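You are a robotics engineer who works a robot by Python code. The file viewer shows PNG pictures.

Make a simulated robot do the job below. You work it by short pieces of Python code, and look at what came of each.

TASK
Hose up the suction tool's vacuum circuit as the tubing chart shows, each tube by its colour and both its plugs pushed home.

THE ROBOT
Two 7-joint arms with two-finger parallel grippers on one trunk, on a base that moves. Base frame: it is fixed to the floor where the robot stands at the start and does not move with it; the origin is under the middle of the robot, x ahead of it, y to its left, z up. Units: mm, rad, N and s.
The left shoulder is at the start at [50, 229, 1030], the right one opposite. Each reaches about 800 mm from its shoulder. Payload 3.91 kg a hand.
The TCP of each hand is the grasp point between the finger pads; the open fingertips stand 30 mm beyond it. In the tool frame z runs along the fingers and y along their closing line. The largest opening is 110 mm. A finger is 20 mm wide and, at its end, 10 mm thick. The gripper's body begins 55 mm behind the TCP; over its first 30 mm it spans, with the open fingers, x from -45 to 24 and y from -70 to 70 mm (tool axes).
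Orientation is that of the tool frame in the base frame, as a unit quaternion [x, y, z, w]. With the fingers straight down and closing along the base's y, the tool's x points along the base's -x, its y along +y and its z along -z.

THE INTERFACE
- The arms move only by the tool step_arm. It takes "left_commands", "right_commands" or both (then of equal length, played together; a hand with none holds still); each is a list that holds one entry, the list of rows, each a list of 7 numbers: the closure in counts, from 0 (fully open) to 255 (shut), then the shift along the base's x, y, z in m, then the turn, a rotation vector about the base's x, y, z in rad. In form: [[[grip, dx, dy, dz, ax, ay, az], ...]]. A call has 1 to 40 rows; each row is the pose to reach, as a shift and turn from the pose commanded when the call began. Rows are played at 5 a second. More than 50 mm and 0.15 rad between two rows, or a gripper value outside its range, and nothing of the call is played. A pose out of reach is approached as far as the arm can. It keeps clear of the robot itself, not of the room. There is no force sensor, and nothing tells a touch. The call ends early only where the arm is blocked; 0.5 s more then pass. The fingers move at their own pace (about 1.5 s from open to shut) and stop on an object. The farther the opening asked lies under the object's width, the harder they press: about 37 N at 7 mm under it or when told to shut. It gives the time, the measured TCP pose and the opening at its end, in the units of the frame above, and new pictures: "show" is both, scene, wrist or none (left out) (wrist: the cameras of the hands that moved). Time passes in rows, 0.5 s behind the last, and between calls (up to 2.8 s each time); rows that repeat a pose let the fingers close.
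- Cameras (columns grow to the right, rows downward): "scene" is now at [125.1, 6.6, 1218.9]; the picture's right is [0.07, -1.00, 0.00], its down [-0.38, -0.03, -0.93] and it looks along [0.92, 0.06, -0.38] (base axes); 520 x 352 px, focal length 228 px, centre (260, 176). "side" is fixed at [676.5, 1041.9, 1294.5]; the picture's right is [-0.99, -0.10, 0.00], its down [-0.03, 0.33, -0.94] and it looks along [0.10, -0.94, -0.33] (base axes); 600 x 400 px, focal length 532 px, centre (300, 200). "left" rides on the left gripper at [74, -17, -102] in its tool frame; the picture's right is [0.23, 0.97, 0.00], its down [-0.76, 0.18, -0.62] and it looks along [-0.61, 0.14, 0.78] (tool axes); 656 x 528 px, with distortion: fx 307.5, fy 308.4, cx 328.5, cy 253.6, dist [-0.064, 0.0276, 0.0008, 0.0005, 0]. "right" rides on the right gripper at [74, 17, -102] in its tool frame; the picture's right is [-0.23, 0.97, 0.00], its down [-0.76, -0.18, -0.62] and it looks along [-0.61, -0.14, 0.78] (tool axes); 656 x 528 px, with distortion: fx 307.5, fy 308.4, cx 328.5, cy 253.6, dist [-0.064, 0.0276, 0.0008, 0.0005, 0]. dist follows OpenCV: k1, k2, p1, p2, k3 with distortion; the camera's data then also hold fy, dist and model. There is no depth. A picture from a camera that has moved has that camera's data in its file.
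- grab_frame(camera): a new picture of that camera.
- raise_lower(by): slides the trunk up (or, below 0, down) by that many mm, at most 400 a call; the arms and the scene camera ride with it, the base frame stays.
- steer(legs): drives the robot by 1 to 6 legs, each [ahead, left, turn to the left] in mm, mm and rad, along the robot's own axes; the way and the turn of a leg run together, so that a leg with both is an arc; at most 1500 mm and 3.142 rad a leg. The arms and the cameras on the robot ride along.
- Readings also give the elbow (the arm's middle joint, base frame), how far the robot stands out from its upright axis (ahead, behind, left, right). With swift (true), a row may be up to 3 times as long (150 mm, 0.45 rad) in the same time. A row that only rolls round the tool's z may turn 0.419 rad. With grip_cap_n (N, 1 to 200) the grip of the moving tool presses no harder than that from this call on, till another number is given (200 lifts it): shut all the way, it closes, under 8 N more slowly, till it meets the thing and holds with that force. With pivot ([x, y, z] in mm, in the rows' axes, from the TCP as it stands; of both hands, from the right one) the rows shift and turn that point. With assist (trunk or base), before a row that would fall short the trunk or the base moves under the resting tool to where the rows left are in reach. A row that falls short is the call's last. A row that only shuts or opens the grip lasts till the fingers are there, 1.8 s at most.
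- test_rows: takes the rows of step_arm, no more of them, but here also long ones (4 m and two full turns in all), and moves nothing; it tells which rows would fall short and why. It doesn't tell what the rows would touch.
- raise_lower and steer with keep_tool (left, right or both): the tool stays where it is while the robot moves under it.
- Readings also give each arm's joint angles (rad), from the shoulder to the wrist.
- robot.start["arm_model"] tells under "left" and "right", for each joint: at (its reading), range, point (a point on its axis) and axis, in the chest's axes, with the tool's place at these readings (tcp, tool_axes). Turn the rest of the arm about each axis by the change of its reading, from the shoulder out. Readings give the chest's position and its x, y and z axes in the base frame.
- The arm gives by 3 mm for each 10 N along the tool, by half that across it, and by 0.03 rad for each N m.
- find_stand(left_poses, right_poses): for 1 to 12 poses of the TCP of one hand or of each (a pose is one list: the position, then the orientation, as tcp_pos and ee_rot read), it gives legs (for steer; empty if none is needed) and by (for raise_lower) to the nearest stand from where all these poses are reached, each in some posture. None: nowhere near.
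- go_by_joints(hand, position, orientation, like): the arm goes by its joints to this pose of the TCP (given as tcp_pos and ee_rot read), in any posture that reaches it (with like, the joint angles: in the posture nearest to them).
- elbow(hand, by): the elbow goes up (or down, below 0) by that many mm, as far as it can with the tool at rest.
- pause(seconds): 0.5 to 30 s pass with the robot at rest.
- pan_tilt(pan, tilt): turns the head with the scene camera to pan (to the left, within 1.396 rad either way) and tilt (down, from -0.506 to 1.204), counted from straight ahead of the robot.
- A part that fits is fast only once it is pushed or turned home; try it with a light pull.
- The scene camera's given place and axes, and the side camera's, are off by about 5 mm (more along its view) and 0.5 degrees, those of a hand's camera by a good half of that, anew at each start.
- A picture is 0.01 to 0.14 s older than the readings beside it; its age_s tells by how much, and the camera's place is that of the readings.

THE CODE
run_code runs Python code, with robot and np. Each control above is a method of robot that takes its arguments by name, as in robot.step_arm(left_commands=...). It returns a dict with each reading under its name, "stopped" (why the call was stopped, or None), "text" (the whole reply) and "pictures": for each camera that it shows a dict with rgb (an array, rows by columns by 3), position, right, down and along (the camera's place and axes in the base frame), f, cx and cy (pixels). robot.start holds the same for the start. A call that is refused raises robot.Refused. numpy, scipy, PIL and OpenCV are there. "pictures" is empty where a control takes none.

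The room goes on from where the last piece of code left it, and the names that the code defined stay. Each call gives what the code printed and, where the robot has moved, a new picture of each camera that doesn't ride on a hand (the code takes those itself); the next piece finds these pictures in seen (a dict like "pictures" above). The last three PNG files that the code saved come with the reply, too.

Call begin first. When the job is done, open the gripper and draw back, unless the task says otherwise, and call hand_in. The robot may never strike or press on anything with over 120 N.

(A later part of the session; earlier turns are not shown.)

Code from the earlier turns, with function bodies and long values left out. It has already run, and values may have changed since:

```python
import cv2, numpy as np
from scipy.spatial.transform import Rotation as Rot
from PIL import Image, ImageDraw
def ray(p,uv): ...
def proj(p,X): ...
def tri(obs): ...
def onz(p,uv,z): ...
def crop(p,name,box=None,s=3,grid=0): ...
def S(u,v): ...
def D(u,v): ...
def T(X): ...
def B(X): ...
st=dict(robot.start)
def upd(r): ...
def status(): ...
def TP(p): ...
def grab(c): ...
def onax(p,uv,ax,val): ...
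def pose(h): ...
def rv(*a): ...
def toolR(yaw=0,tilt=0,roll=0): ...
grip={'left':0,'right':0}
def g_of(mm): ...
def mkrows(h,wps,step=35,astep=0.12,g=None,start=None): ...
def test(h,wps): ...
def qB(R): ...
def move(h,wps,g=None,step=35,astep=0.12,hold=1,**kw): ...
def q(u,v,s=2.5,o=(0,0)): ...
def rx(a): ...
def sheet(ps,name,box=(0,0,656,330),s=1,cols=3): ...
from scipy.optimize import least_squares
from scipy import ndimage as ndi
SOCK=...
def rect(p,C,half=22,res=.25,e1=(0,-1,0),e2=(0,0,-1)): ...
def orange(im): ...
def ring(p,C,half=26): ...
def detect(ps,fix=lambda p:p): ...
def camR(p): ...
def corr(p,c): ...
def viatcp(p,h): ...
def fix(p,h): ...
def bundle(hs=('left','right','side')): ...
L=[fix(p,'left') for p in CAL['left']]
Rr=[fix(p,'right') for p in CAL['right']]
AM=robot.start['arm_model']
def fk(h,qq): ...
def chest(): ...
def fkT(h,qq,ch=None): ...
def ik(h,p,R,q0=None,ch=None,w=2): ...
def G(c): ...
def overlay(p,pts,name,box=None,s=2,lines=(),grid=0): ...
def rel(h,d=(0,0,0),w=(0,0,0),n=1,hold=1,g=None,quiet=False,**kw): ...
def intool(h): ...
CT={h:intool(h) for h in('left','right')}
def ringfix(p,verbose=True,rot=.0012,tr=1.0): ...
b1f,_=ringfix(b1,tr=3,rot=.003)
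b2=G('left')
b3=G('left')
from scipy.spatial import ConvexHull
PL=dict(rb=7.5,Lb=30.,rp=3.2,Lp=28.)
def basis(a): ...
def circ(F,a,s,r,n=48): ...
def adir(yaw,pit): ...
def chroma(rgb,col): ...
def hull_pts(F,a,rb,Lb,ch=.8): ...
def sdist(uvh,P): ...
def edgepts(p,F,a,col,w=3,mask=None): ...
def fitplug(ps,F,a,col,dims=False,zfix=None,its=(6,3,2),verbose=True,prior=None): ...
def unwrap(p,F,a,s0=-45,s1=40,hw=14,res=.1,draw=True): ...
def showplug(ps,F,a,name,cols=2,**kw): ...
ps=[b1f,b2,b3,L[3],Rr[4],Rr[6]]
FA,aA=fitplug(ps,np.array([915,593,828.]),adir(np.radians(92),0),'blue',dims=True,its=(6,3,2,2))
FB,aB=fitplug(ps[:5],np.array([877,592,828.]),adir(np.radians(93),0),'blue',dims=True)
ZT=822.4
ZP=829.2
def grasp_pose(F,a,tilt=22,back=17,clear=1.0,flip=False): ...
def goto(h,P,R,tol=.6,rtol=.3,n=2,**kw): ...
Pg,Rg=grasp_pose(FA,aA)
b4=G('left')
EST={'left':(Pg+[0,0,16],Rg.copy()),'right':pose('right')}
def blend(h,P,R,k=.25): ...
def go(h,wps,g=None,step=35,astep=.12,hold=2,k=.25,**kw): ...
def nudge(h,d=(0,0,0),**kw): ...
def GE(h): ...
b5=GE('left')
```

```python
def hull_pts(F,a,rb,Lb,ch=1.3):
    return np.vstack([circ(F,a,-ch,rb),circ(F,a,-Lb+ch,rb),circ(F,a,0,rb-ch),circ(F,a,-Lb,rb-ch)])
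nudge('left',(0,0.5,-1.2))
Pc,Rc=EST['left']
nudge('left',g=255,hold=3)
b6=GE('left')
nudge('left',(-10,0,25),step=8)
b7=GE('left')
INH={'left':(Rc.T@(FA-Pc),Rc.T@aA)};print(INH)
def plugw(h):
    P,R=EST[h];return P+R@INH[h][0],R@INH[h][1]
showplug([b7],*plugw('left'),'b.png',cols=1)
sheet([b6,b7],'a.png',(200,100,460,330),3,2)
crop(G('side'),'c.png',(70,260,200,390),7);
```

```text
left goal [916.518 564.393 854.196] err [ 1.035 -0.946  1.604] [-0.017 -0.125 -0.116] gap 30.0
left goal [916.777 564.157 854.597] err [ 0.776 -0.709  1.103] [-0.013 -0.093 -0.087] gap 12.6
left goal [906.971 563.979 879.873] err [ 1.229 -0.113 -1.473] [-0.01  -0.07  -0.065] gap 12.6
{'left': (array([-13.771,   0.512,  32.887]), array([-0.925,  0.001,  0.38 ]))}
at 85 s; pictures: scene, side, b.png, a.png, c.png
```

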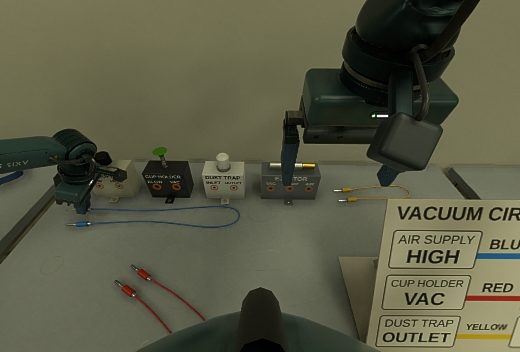

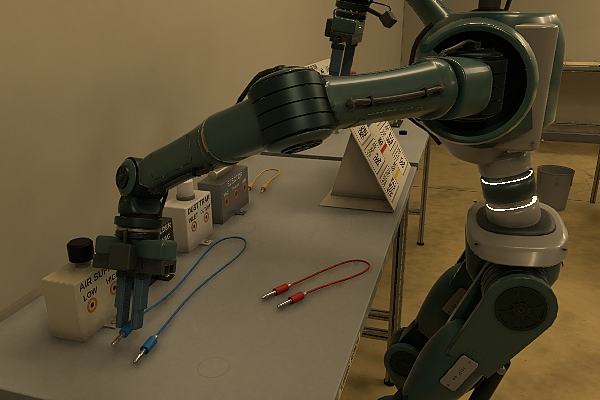

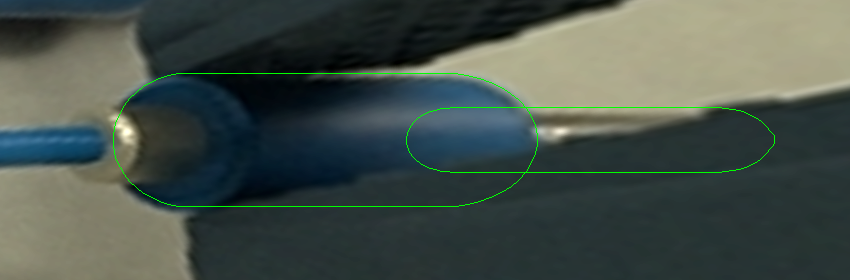

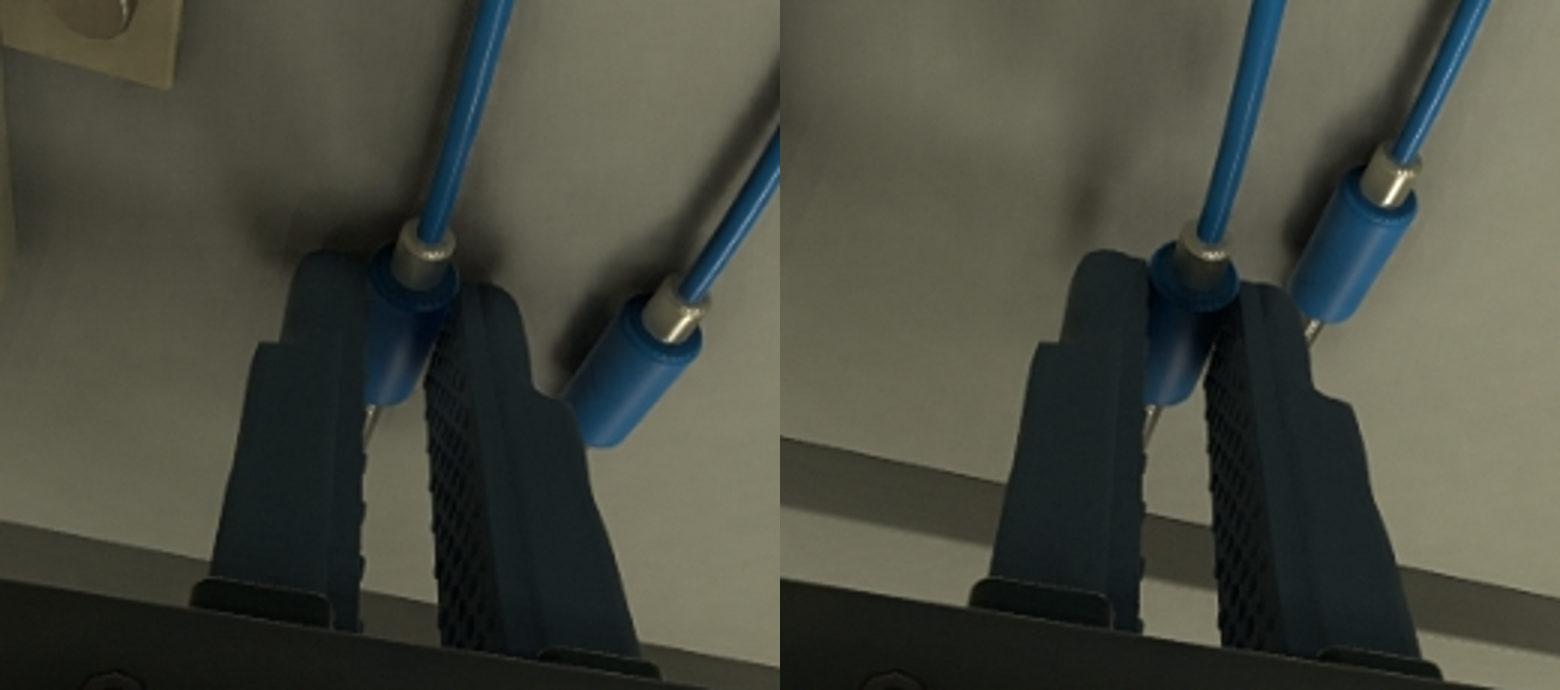

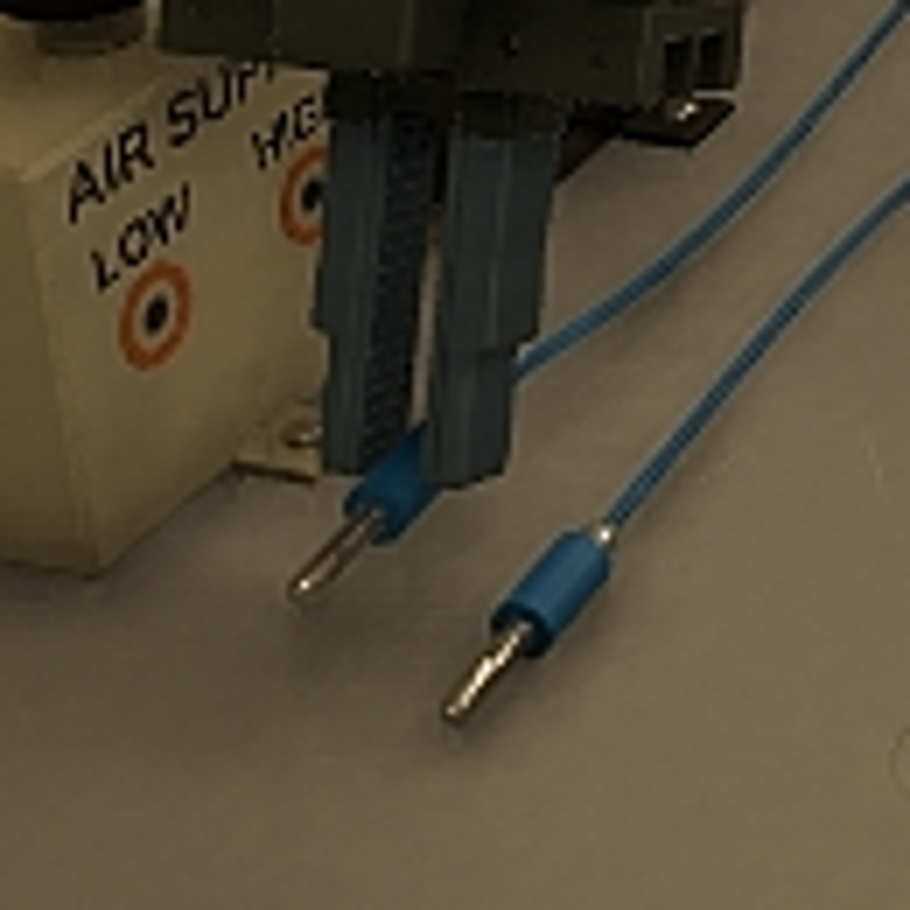

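```python
rng=np.random.default_rng(0)
def sols(h,P,R,n=30,ch=None):
    rg=np.array(AM[h]['range']);out=[]
    for i in range(n):
        q0=rng.uniform(rg[:,0],rg[:,1]);q0[0]=rng.uniform(1,2.6);q0[1]=rng.uniform(0,1.3)
        x,e=ik(h,P,R,q0,ch,w=.3)
        if e<1.5: out.append((fkT(h,x,ch)[2][3],x))
    out.sort(key=lambda o:-o[0][2]);return out
for el,x in sols('right',(935,-190,960),toolR(85,25))[:14]: print(el,x)
status()
```

```text
[ 746.151 -110.978 1311.241] [ 2.018 -0.085  2.536  1.395  1.137  1.196  0.697]
[ 746.151 -110.978 1311.24 ] [ 2.018 -0.085  2.536  1.395  1.137  1.196  0.697]
[ 750.439  -90.274 1295.243] [ 1.961 -0.159  2.415  1.395  1.261  1.285  0.66 ]
[ 672.416 -337.25  1275.589] [ 2.018  0.785 -2.536  1.395 -0.581  0.923  1.697]
[ 672.417 -337.249 1275.589] [ 2.018  0.785 -2.536  1.395 -0.581  0.923  1.697]
[ 672.417 -337.249 1275.589] [ 2.018  0.785 -2.536  1.395 -0.581  0.923  1.697]
[ 672.417 -337.249 1275.588] [ 2.018  0.785 -2.536  1.395 -0.581  0.923  1.697]
[ 672.418 -337.249 1275.588] [ 2.018  0.785 -2.536  1.395 -0.581  0.923  1.697]
[ 672.362 -337.328 1275.532] [ 2.018  0.785 -2.536  1.395  2.56  -0.923 -1.445]
[ 664.061 -353.654 1249.434] [ 1.91   0.869 -2.318  1.395 -0.779  0.996  1.806]
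[ 755.467  -31.732 1194.457] [ 1.595 -0.371  1.8    1.395  1.769  1.71   0.636]
[ 651.596 -371.131 1193.847] [ 1.606  0.97  -1.818  1.395  2.043 -1.17  -1.192]
[ 648.694 -372.814 1175.15 ] [ 1.489  0.981 -1.639  1.395  1.952 -1.232 -1.161]
[ 643.633 -367.114 1121.684] [ 1.162  0.946 -1.136  1.395 -1.431  1.422  2.033]
t 85.2 base(table) [406.164 104.739] 0.008 chest z 1192.0 out [559.0, 295.0, 538.0, 452.0]
left tcp [908.2   563.866 878.4  ] gap 12.6 elbow [ 652.817  576.236 1184.6  ] q [1.576, 0.953, -2.035, 1.356, -1.82, 1.307, -1.004]
right tcp [ 722.702    9.131 1177.2  ] gap 109.9 elbow [ 644.59 -286.88 1383.7 ] q [2.386, 0.607, -1.751, 2.173, -1.025, 1.457, -1.662]
at 85 s; pictures: none, as the robot has not moved
```

```python
EST['right']=pose('right')
go('right',((760,-60,1250),toolR(0,10)))
Po,Ro=np.array([880,-170,1200.]),toolR(85,20)
x,e=ik('right',Po,Ro,[2.2,.7,-2.2,1.4,-.7,1.4,1.8]);print(x,e)
upd(robot.go_by_joints(hand='right',position=[float(v) for v in B(Po)],orientation=qB(Ro),like=[float(v) for v in x]))
EST['right']=pose('right');status()
test('right',[((935,-190,1080),toolR(85,25)),((935,-200,970),toolR(85,28))])
```

```text
right goal [ 760.  -60. 1250.] err [ 0.121 -3.145 -0.1  ] [-0.333 -0.056  0.403] gap 109.9
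[ 2.466  0.882 -2.276  1.533 -0.757  1.457  2.128] 0.012669892944527875
t 92.1 base(table) [406.164 104.739] 0.008 chest z 1189.4 out [559.0, 295.0, 538.0, 531.0]
left tcp [908.394 563.394 878.5  ] gap 12.6 elbow [ 655.104  570.773 1187.6  ] q [1.604, 0.946, -2.073, 1.36, -1.801, 1.297, -1.0]
right tcp [ 879.58  -170.575 1200.9  ] gap 109.9 elbow [ 600.524 -358.738 1341.   ] q [2.447, 0.888, -2.241, 1.524, -0.771, 1.477, 2.14]
every row is in reach
at 92 s; pictures: scene, side
```

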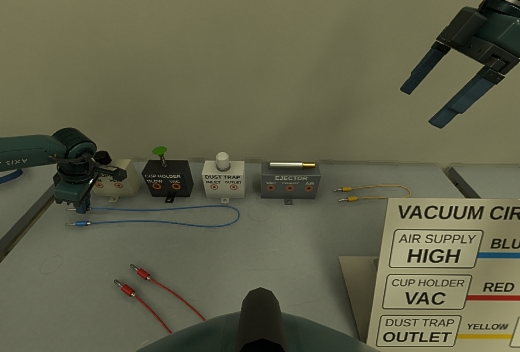

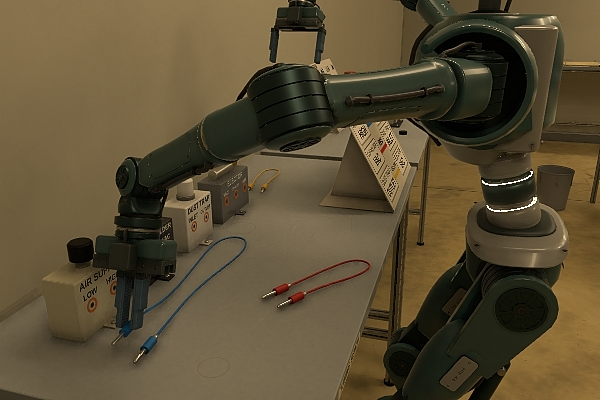

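```python
CHT=dict(top=np.array([755,-305,1081.]),yaw=0.)
def chart_pts():
    Rz=rv(0,0,np.radians(CHT['yaw']));a,b=np.meshgrid(np.linspace(-210,210,22),np.linspace(0,297,16))
    return CHT['top']+(np.c_[-.5*b.ravel(),a.ravel(),-.866*b.ravel()])@Rz.T
def segd(P,a,b):
    t=np.clip((P-a)@(b-a)/((b-a)@(b-a)),0,1);return np.linalg.norm(P-a-t[:,None]*(b-a),axis=1).min()
def clear(h,qq=None,ch=None):
    p,R,pts=fkT(h,st[h+'_joint angles'] if qq is None else qq,ch);C=chart_pts();cam=p+R@CT[h]['position']
    return dict(upper=round(segd(C,pts[1],pts[3])-70),fore=round(segd(C,pts[3],pts[5])-60),hand=round(segd(C,pts[5],p-R[:,2]*55)-65),cam=round(np.linalg.norm(C-cam,axis=1).min()-35),elbow=pts[3].round())
go('right',((925,-190,1090),toolR(85,25)));print(clear('right'))
go('right',((930,-195,1020),toolR(85,25)));print(clear('right'),st['right_joint angles'])
go('left',[((880,550,940),toolR(80,22)),((880,450,960),toolR(45,22))],step=20,astep=.08)
status()
```

```text
right goal [ 925. -190. 1090.] err [ 0.486 -1.785 -1.   ] [-0.077 -0.135  0.09 ] gap 109.9
{'upper': 165, 'fore': 132, 'hand': 113, 'cam': 123, 'elbow': array([ 635., -366., 1283.])}
right goal [ 930. -195. 1020.] err [-0.371  0.253 -2.   ] [-0.077 -0.135  0.09 ] gap 109.9
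{'upper': 134, 'fore': 84, 'hand': 107, 'cam': 110, 'elbow': array([ 644., -370., 1252.])} [1.941, 0.955, -2.135, 1.433, -0.904, 1.173, 1.92]
left goal [880. 450. 960.] err [0.289 0.94  1.4  ] [ 0.046 -0.036  0.022] gap 12.6
t 97.7 base(table) [406.164 104.739] 0.008 chest z 1190.1 out [591.0, 295.0, 563.0, 540.0]
left tcp [880.289 450.94  961.4  ] gap 12.6 elbow [ 617.412  595.315 1224.5  ] q [1.824, 1.072, -2.061, 1.922, -1.944, 1.314, -1.431]
right tcp [ 929.648 -194.845 1018.4  ] gap 109.9 elbow [ 643.633 -370.304 1250.   ] q [1.944, 0.955, -2.135, 1.433, -0.902, 1.176, 1.922]
at 98 s; pictures: scene, side
```

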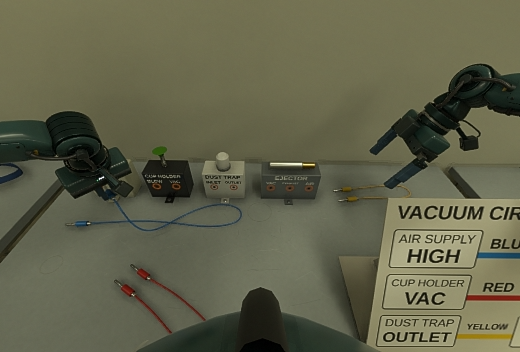

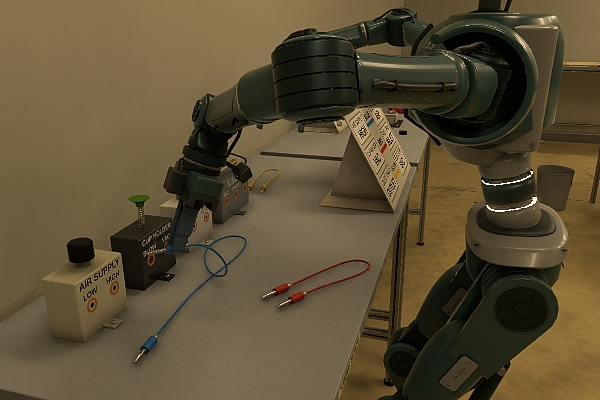

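```python
go('left',[((900,380,1080),toolR(55,22)),((900,250,1110),toolR(40,22))],step=25,astep=.08)
s_a=grab('side');sc_a=grab('scene')
status()
```

```text
left goal [ 900.  250. 1110.] err [0.565 0.212 1.5  ] [-0.023  0.096  0.044] gap 12.6
t 100.6 base(table) [406.164 104.739] 0.008 chest z 1188.5 out [591.0, 295.0, 433.0, 540.0]
left tcp [ 900.565  250.212 1111.5  ] gap 12.6 elbow [ 709.746  471.289 1303.2  ] q [2.005, 0.532, -1.808, 1.763, -1.573, 1.614, -1.269]
right tcp [ 929.746 -194.826 1018.4  ] gap 109.9 elbow [ 645.189 -368.88  1249.6  ] q [1.948, 0.955, -2.135, 1.433, -0.902, 1.178, 1.922]
at 101 s; pictures: scene, side
```

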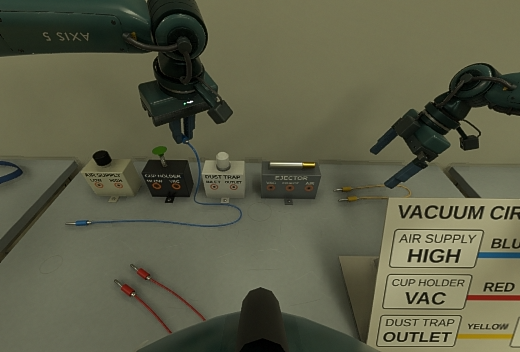

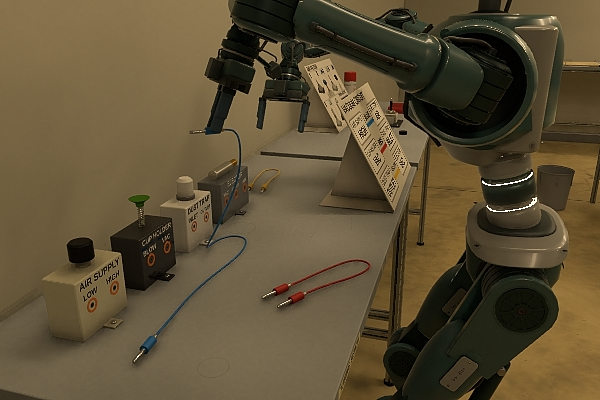

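```python
def tool_for(h,Fw,aw=(1,0,0),lean=0):
    """tool pose that puts the held plug's front face at Fw, axis aw"""
    f,a=INH[h];aw=np.array(aw,float)
    R0=toolR(0,22) if a[0]<0 else toolR(0,22,180)
    R0=rv(0,0,np.arctan2(aw[1],aw[0]))@rx(lean)@R0
    c=np.cross(R0@a,aw);R=rv(*(c/np.linalg.norm(c)*np.arcsin(np.linalg.norm(c))))@R0
    return np.array(Fw)-R@f,R
for d in(60,30,0):
    P,R=tool_for('left',SOCK['AIR']-[d,0,0],lean=-8);x,e=ik('left',P,R);print(P,x,round(e,1),clear('left',x))
P,R=tool_for('left',SOCK['AIR']-[55,0,0],lean=-8)
wps=[((905,120,1090),toolR(20,22)),((905,20,1000),rx(-8)@toolR(0,22)),(P+[0,0,15],R)]
test('left',wps)
go('left',wps[:2],step=25,astep=.08);print(clear('left'))
```

```text
[893.035 -37.536 895.345] [ 1.538 -0.162 -1.935  1.278 -1.918  1.063 -1.507] 0.0 {'upper': 300, 'fore': 46, 'hand': 41, 'cam': 66, 'elbow': array([ 761.,  263., 1171.])}
[923.035 -37.536 895.345] [ 1.521 -0.185 -1.929  1.14  -1.866  1.033 -1.63 ] 0.0 {'upper': 292, 'fore': 67, 'hand': 62, 'cam': 90, 'elbow': array([ 759.,  256., 1167.])}
[953.035 -37.536 895.345] [ 1.497 -0.222 -1.918  0.976 -1.81   1.01  -1.768] 0.1 {'upper': 279, 'fore': 91, 'hand': 86, 'cam': 114, 'elbow': array([ 756.,  245., 1160.])}
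every row is in reach
left goal [ 905.   20. 1000.] err [ 0.807 -1.057 -1.7  ] [-0.203  0.085  0.055] gap 12.6
{'upper': 380, 'fore': 124, 'hand': 105, 'cam': 81, 'elbow': array([ 766.,  330., 1229.])}
at 104 s; pictures: scene, side
```

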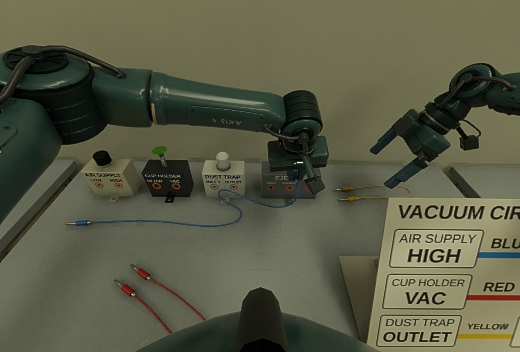

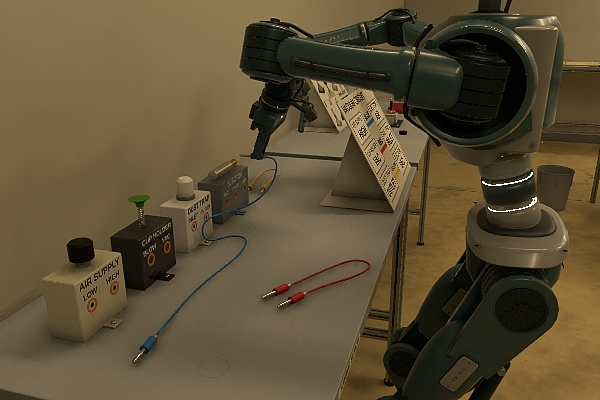

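```python
crop(G('side'),'a.png',(130,140,330,300),5);crop(G('scene'),'b.png',(170,140,370,260),5);crop(GE('right'),'c.png',(0,0,656,330),2.3)
```

```text
at 104 s; pictures: a.png, b.png, c.png
```

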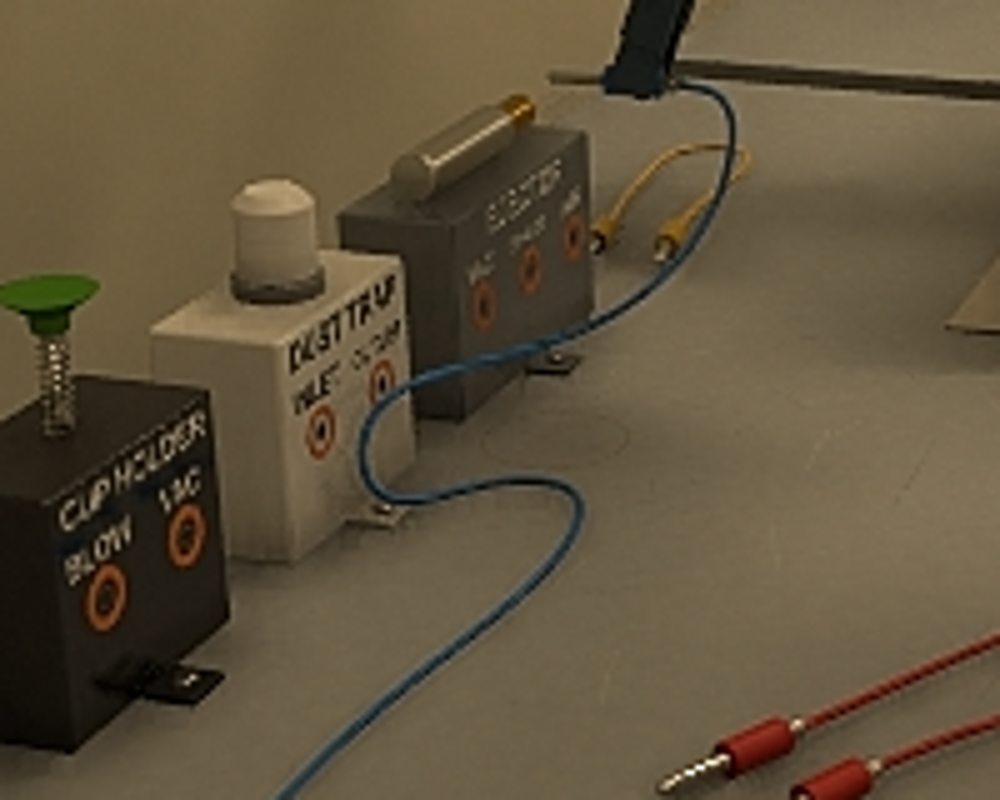

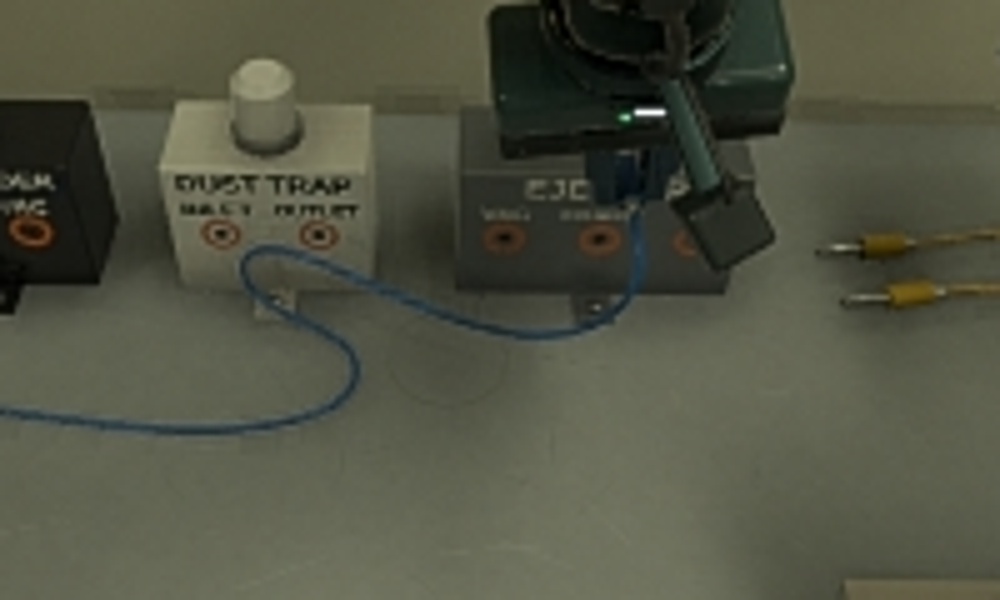

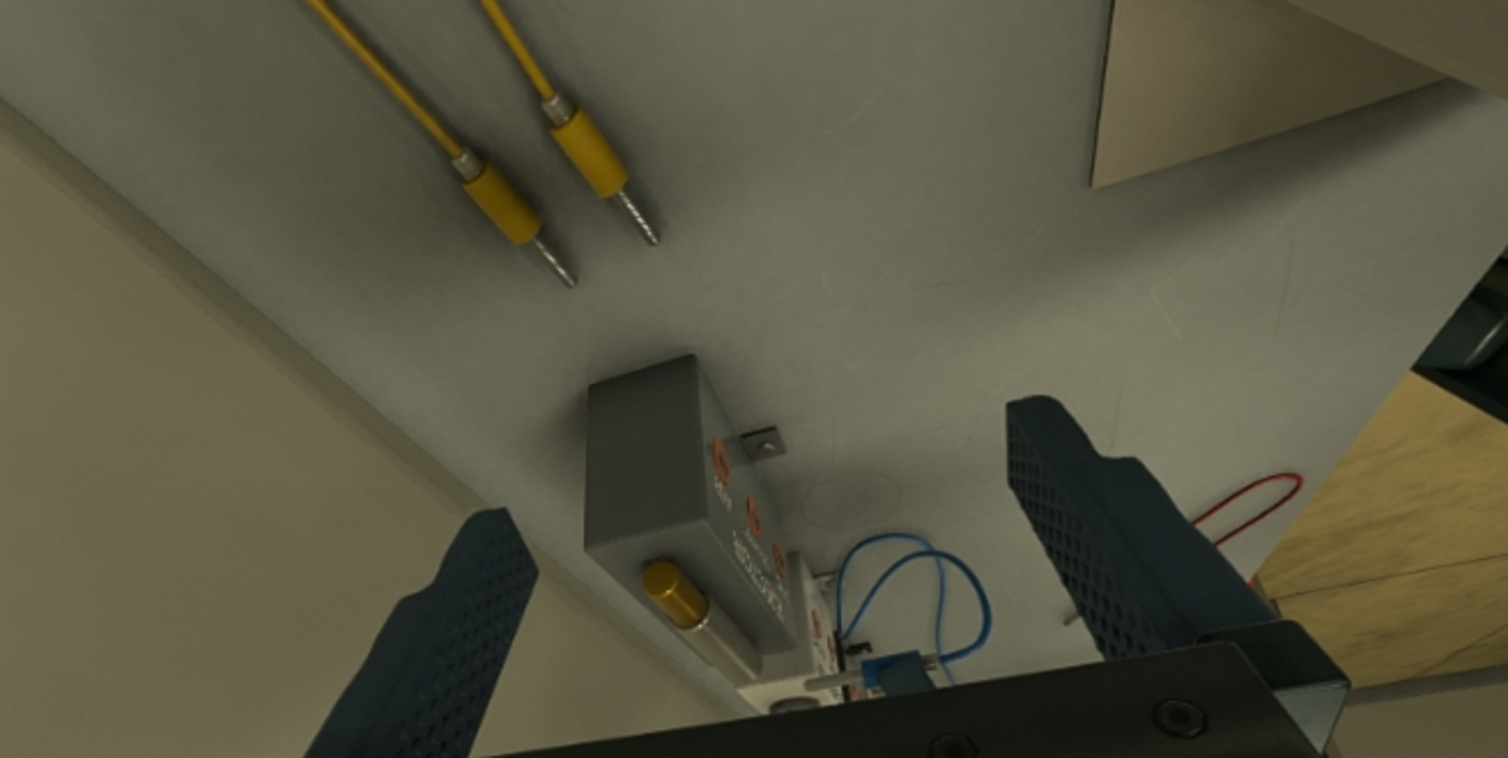

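```python
P,R=tool_for('left',SOCK['AIR']-[50,0,0],lean=-8)
go('left',[(P+[0,0,40],R),(P,R)],step=20);print(clear('left'))
go('right',((915,-190,960),toolR(85,28)),step=20);print(clear('right'))
pl=GE('left');pr=GE('right')
plf,_=ringfix(pl);prf,_=ringfix(pr)
crop(pl,'a.png',(0,0,656,330),2);crop(pr,'b.png',(200,100,500,330),4,20)
showplug([pl,pr],*plugw('left'),'c.png')
```

```text
left goal [903.035 -37.536 895.345] err [-0.426  0.228 -0.845] [0.158 0.016 0.285] gap 12.6
{'upper': 296, 'fore': 51, 'hand': 46, 'cam': 73, 'elbow': array([ 760.,  261., 1165.])}
right goal [ 915. -190.  960.] err [ 1.579  1.573 -1.1  ] [ 0.122 -0.201  0.053] gap 109.9
{'upper': 112, 'fore': 35, 'hand': 91, 'cam': 112, 'elbow': array([ 641., -377., 1223.])}
rings ['eVAC'] cam shift [-1.025  1.342 -0.336] rot [0.007 0.013 0.03 ] rms 0.02 | apparent [ 0.    -2.169  0.927]
rings ['AIR'] cam shift [0.397 0.386 0.95 ] rot [ 0.026 -0.012 -0.006] rms 0.02 | apparent [ 0.     0.873 -1.844]
at 107 s; pictures: scene, side, a.png, b.png, c.png
```

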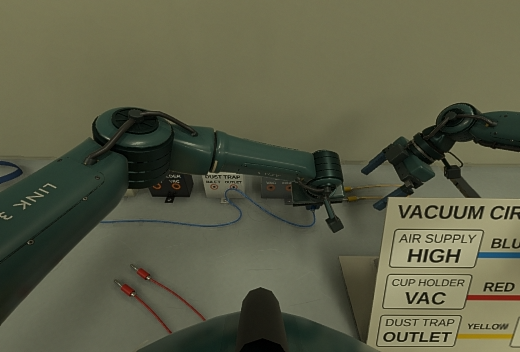

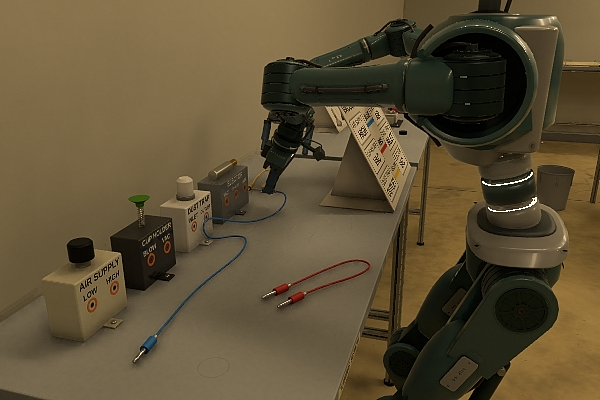

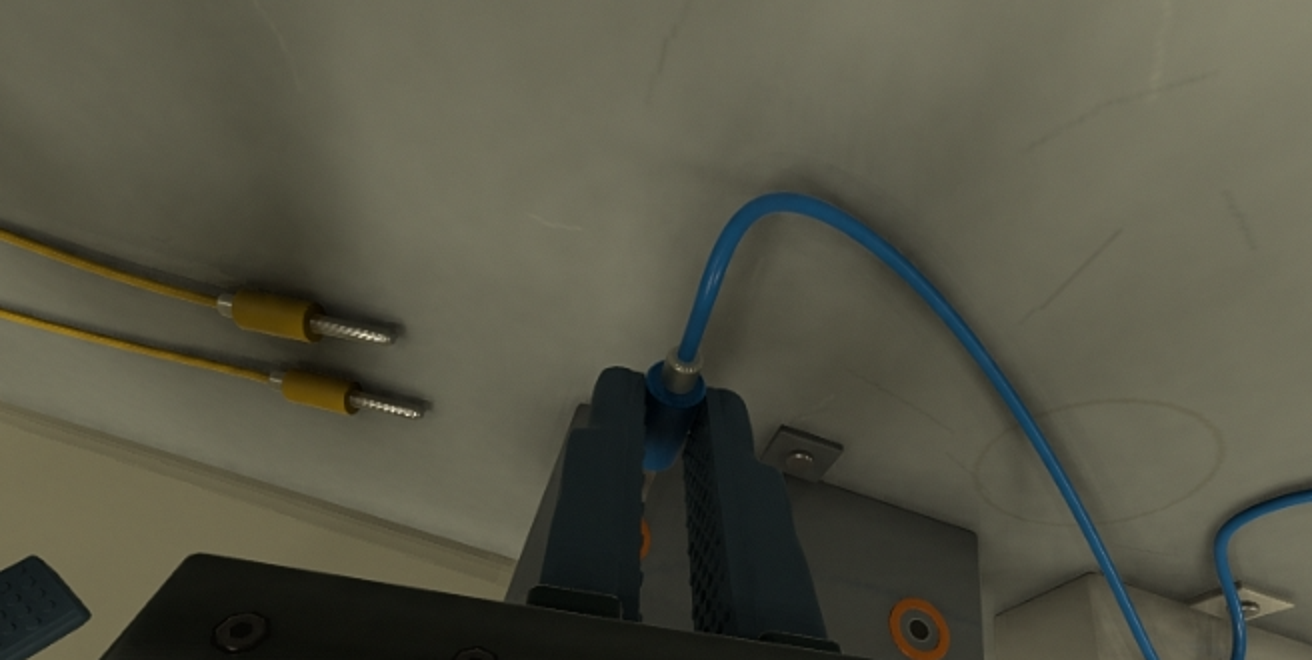

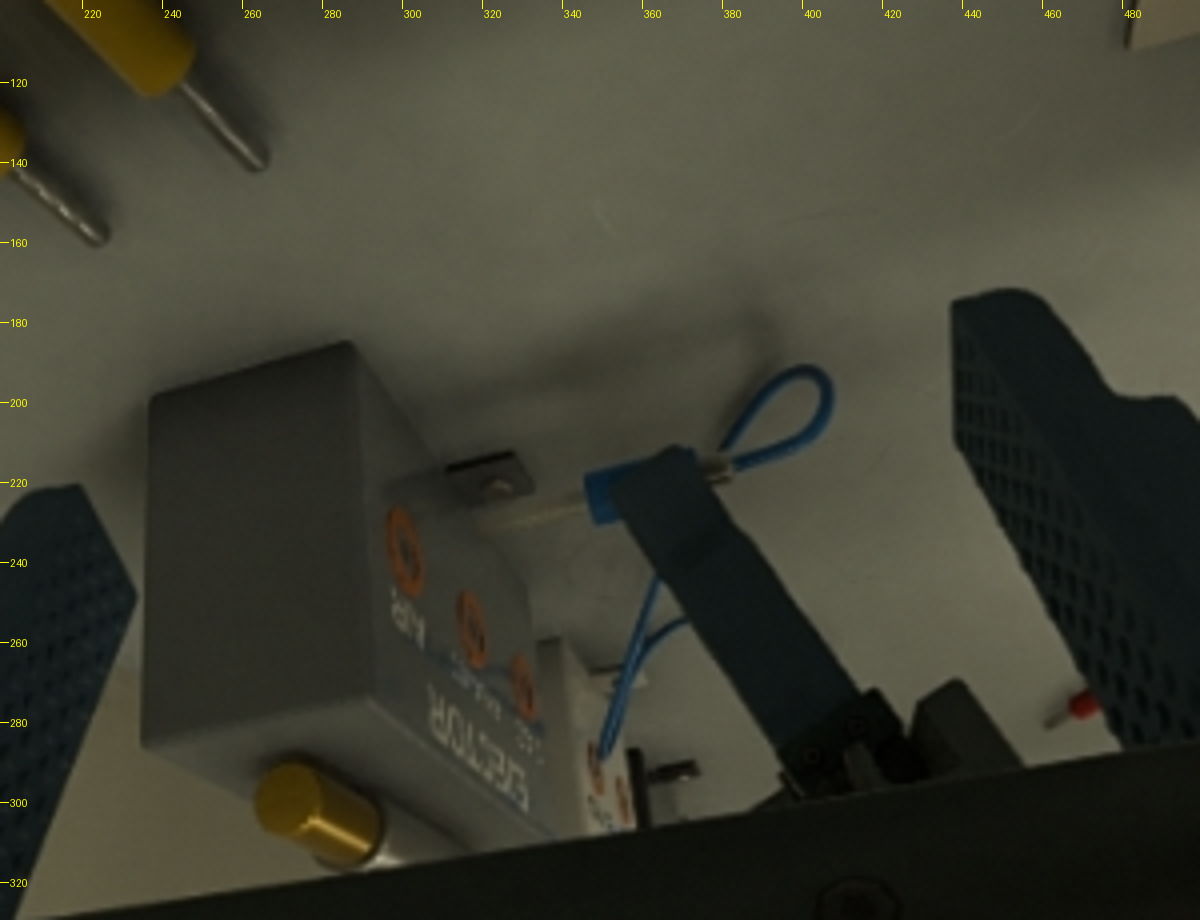

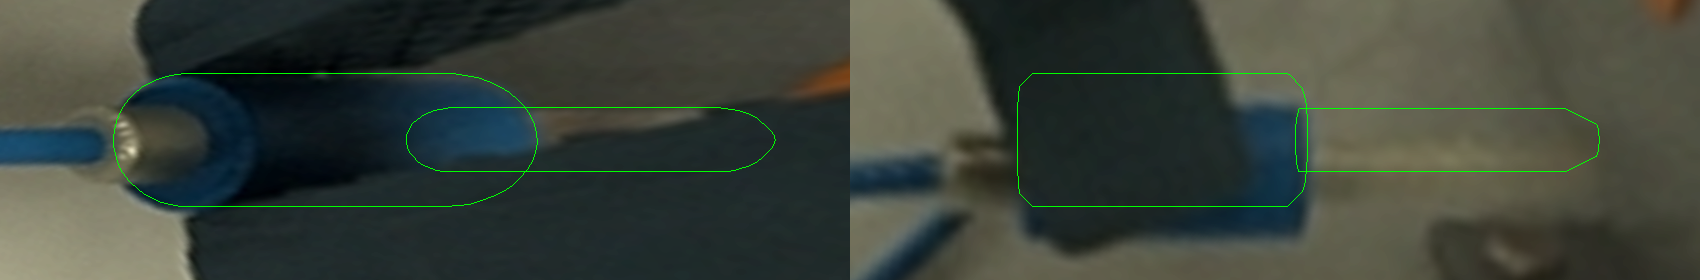

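```python
def axisview(p,S_,s0=-95,s1=12,hw=16,res=.07,gain=None,marks=()):
    a=np.array([1.,0,0]);d=p['position']-S_;d[0]=0;d/=np.linalg.norm(d);e=np.cross(a,d)
    if e[2]<0 and abs(e[2])>.5 or (abs(e[2])<=.5 and e[1]<0): e=-e
    ss=np.arange(s0,s1,res);tt=np.arange(hw,-hw,-res);Sg,Tg=np.meshgrid(ss,tt)
    uv=proj(p,(S_+Sg[...,None]*a+Tg[...,None]*e).reshape(-1,3)).reshape(*Sg.shape,2).astype(np.float32)
    im=cv2.remap(p['rgb'],uv[...,0],uv[...,1],cv2.INTER_CUBIC).astype(float)
    lo,hi=np.percentile(im,[.5,99.7]);im=Image.fromarray(np.clip((im-lo)/(hi-lo)*255,0,255).astype(np.uint8));dr=ImageDraw.Draw(im)
    for t,c in((0,(255,0,255)),(3.2,(0,255,0)),(-3.2,(0,255,0)),(6.7,(255,255,0)),(-6.7,(255,255,0))):
        for x in range(0,im.width,24): dr.line([(x,(hw-t)/res),(x+6,(hw-t)/res)],fill=c)
    for s_ in range(int(s0/10)*10,int(s1),10): dr.line([((s_-s0)/res,0),((s_-s0)/res,10)],fill=(255,255,0));dr.text(((s_-s0)/res+2,10),str(s_),fill=(255,255,0))
    def pp(X):
        r=X-p['position'];t=((S_-p['position'])@d)/(r@d);Y=p['position']+r*t[:,None]-S_
        return np.c_[(Y@a-s0)/res,(hw-Y@e)/res]
    u=pp(circ(S_,a,0,11.5,60))
    for x,y in u: dr.ellipse([x-1,y-1,x+1,y+1],fill=(0,255,255))
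    for X in marks:
        u=pp(X);u=u[ConvexHull(u).vertices];dr.line([tuple(z) for z in np.vstack([u,u[:1]])],fill=(255,80,80))
    dr.text((5,im.height-14),'up = '+str(e.round(2)),fill=(255,255,0))
    return im
def vstack(ims,name):
    out=Image.new('RGB',(max(i.width for i in ims),sum(i.height for i in ims)));y=0
    for i in ims: out.paste(i,(0,y));y+=i.height
    out.save(name)
for n in('AIR','EXH','eVAC'): print(n,ring(pr,SOCK[n]),ring(pl,SOCK[n]))
vstack([axisview(prf,SOCK['AIR']),axisview(plf,SOCK['AIR'])],'a.png')
print(pl['position']-grab('left')['position'],pr['position']-grab('right')['position'])
```

```text
AIR (array([300.937, 237.644]), 0.7841282486915588, np.float32(0.5610138), array([978.269, -39.688, 868.49 ])) (array([309.598, 267.606]), 0.38343778252601624, np.float32(0.0), array([978.269, -40.457, 870.512]))
EXH (array([317.721, 256.937]), 0.6849216818809509, np.float32(0.43083537), array([978.299,  15.173, 868.791])) None
eVAC (array([330.518, 271.401]), 0.5671513676643372, np.float32(0.5788768), array([978.282,  69.607, 868.77 ])) (array([459.273, 314.481]), 0.963371217250824, np.float32(0.8711919), array([978.282,  67.134, 871.255]))
[ 2.952 -1.002 -2.392] [-3.506 -6.714 -0.735]
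at 107 s; pictures: a.png
```

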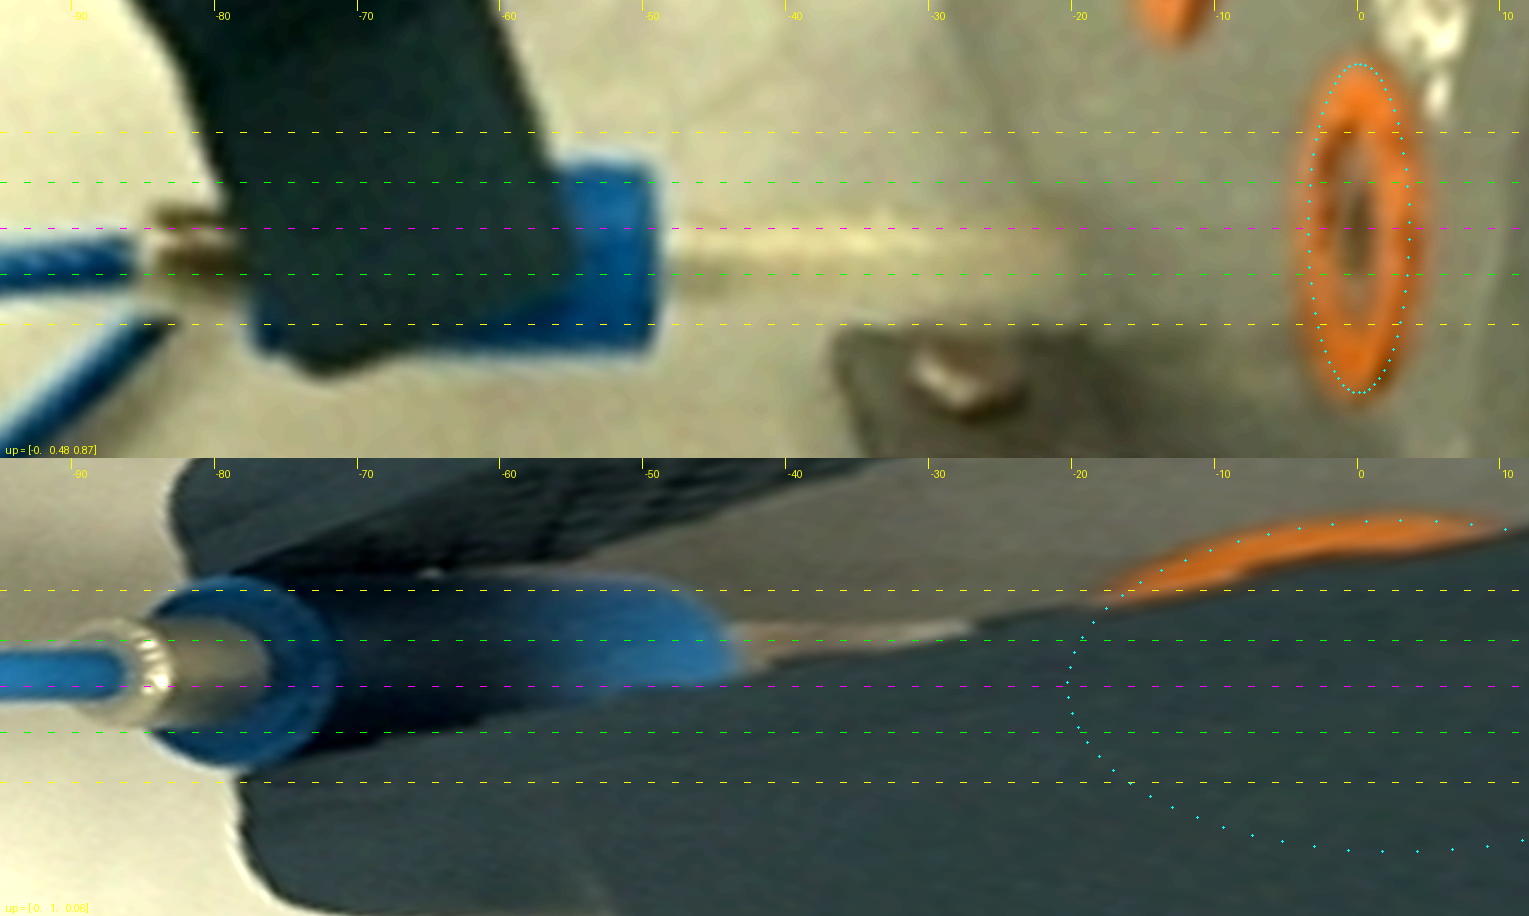

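```python
def ringfix(p,verbose=True,rot=.0012,tr=1.0,th=(.66,.4),only=None):
    ob=[]
    for n,C in SOCK.items():
        if only and n not in only: continue
        r=ring(p,C,half=20)
        if r and r[1]>th[0] and r[2]>th[1]: ob.append((0,n,r[0],r[1],r[2],r[3]))
    if len(ob)<1: 
        print('no rings');return p,np.zeros(3)
    X=np.array([SOCK[o[1]] for o in ob]);uv=np.squeeze([o[2] for o in ob])
    s=least_squares(lambda c:np.r_[np.ravel(proj(corr(p,c),X)-uv)/.15,c[:3]/tr,c[3:]/rot],np.zeros(6),x_scale='jac')
    d=camR(p)@s.x[:3]
    if verbose: print('rings',[o[1] for o in ob],'cam shift',d,'rot',np.degrees(camR(p)@s.x[3:]),'rms',round(float(np.sqrt(np.mean(s.fun[:-6]**2))*.15),2))
    return corr(p,s.x),d
def recam(p,q_):
    o=dict(q_);o['rgb']=p['rgb'];return o
nudge('left',(15,-1.1,2.8),step=5,k=0)
pl=GE('left');plf,_=ringfix(pl);prf=recam(grab('right'),prf);prf,_=ringfix(prf)
vstack([axisview(prf,SOCK['AIR'],-80),axisview(plf,SOCK['AIR'],-80)],'a.png')
```

```text
left goal [917.929 -38.579 897.934] err [-0.109 -0.451 -0.634] [-0.028  0.117  0.295] gap 12.6
rings ['eVAC'] cam shift [-1.106  1.466 -0.138] rot [0.01  0.01  0.031] rms 0.02
rings ['EXH', 'AIR'] cam shift [-0.072  0.115 -0.266] rot [-0.023  0.003  0.014] rms 0.09
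at 108 s; pictures: scene, side, a.png
```

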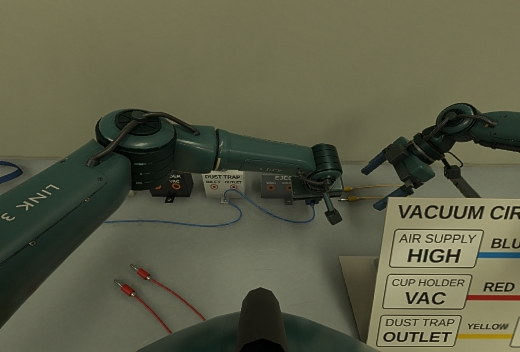

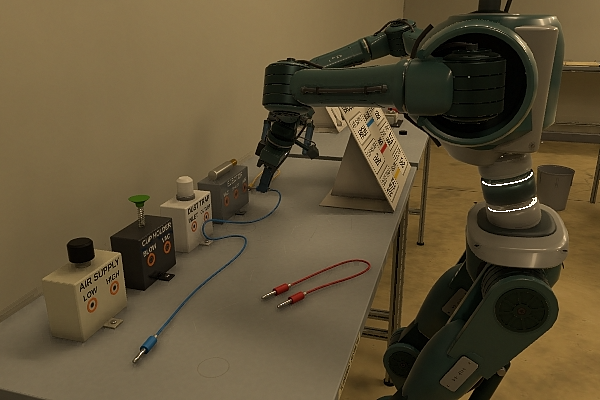

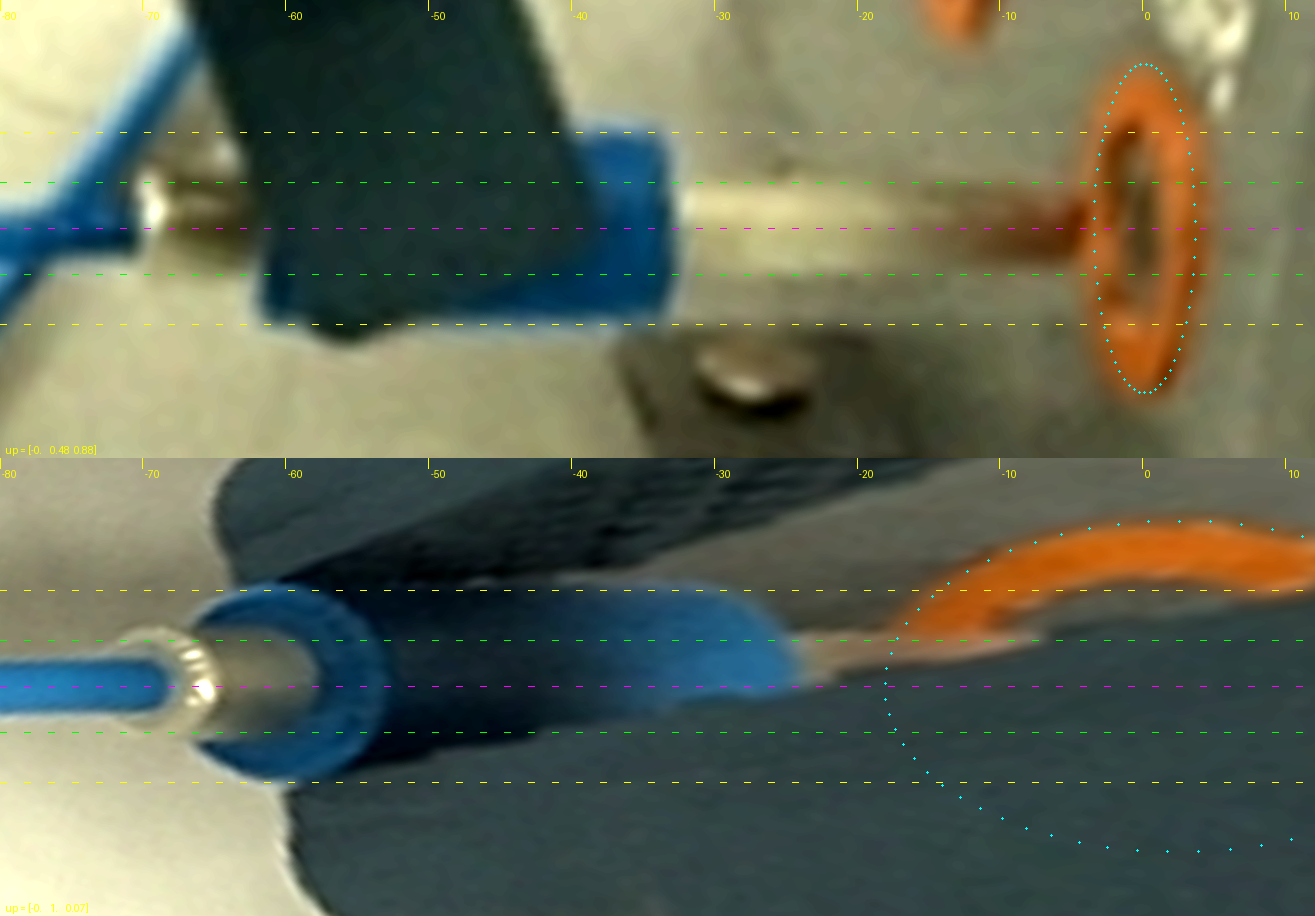

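```python
def look(h,n,s0=-80,name='a.png'):
    global plf,prf,OBS
    o='right' if h=='left' else 'left'
    own,_=ringfix(GE(h),verbose=False);OBS=recam(grab(o),OBS)
    vstack([axisview(OBS,SOCK[n],s0),axisview(own,SOCK[n],s0)],name);return own
OBS=prf
nudge('left',(1,-.4,-.2),k=0,hold=0)
nudge('left',(11,0,0),step=2,k=0)
own=look('left','AIR')
```

```text
left goal [918.929 -38.979 897.734] err [0.917 1.057 0.366] [-0.028  0.117  0.295] gap 12.6
left goal [929.929 -38.979 897.734] err [ 0.404  0.045 -0.534] [-0.028  0.117  0.295] gap 12.6
at 110 s; pictures: scene, side, a.png
```

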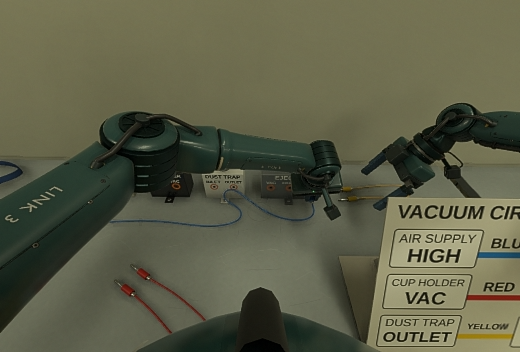

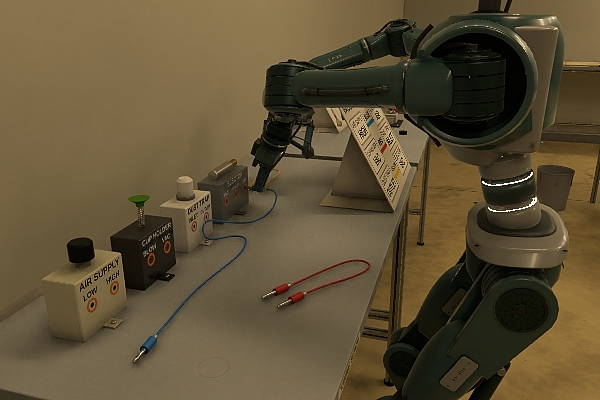

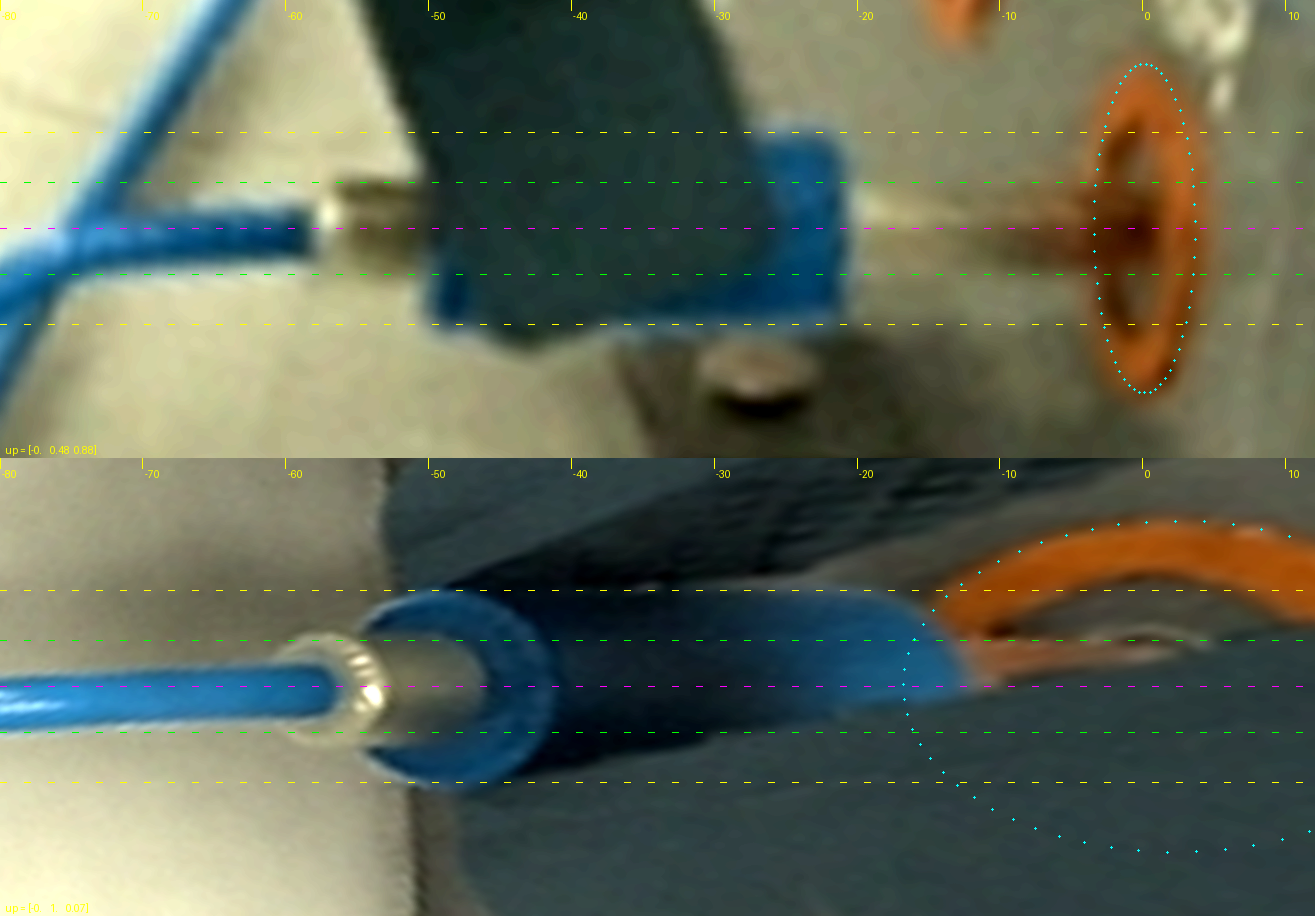

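```python
nudge('left',(12,0,0),step=2,k=0)
own=look('left','AIR',name='a.png')
nudge('left',(7,0,0),step=1.5,k=0)
own=look('left','AIR',name='b.png')
```

```text
left goal [941.929 -38.979 897.734] err [-2.219  0.548  0.166] [0.229 0.523 0.562] gap 12.6
left goal [948.929 -38.979 897.734] err [-6.318  0.298  0.466] [0.091 0.951 0.389] gap 12.6
at 113 s; pictures: scene, side, a.png, b.png
```

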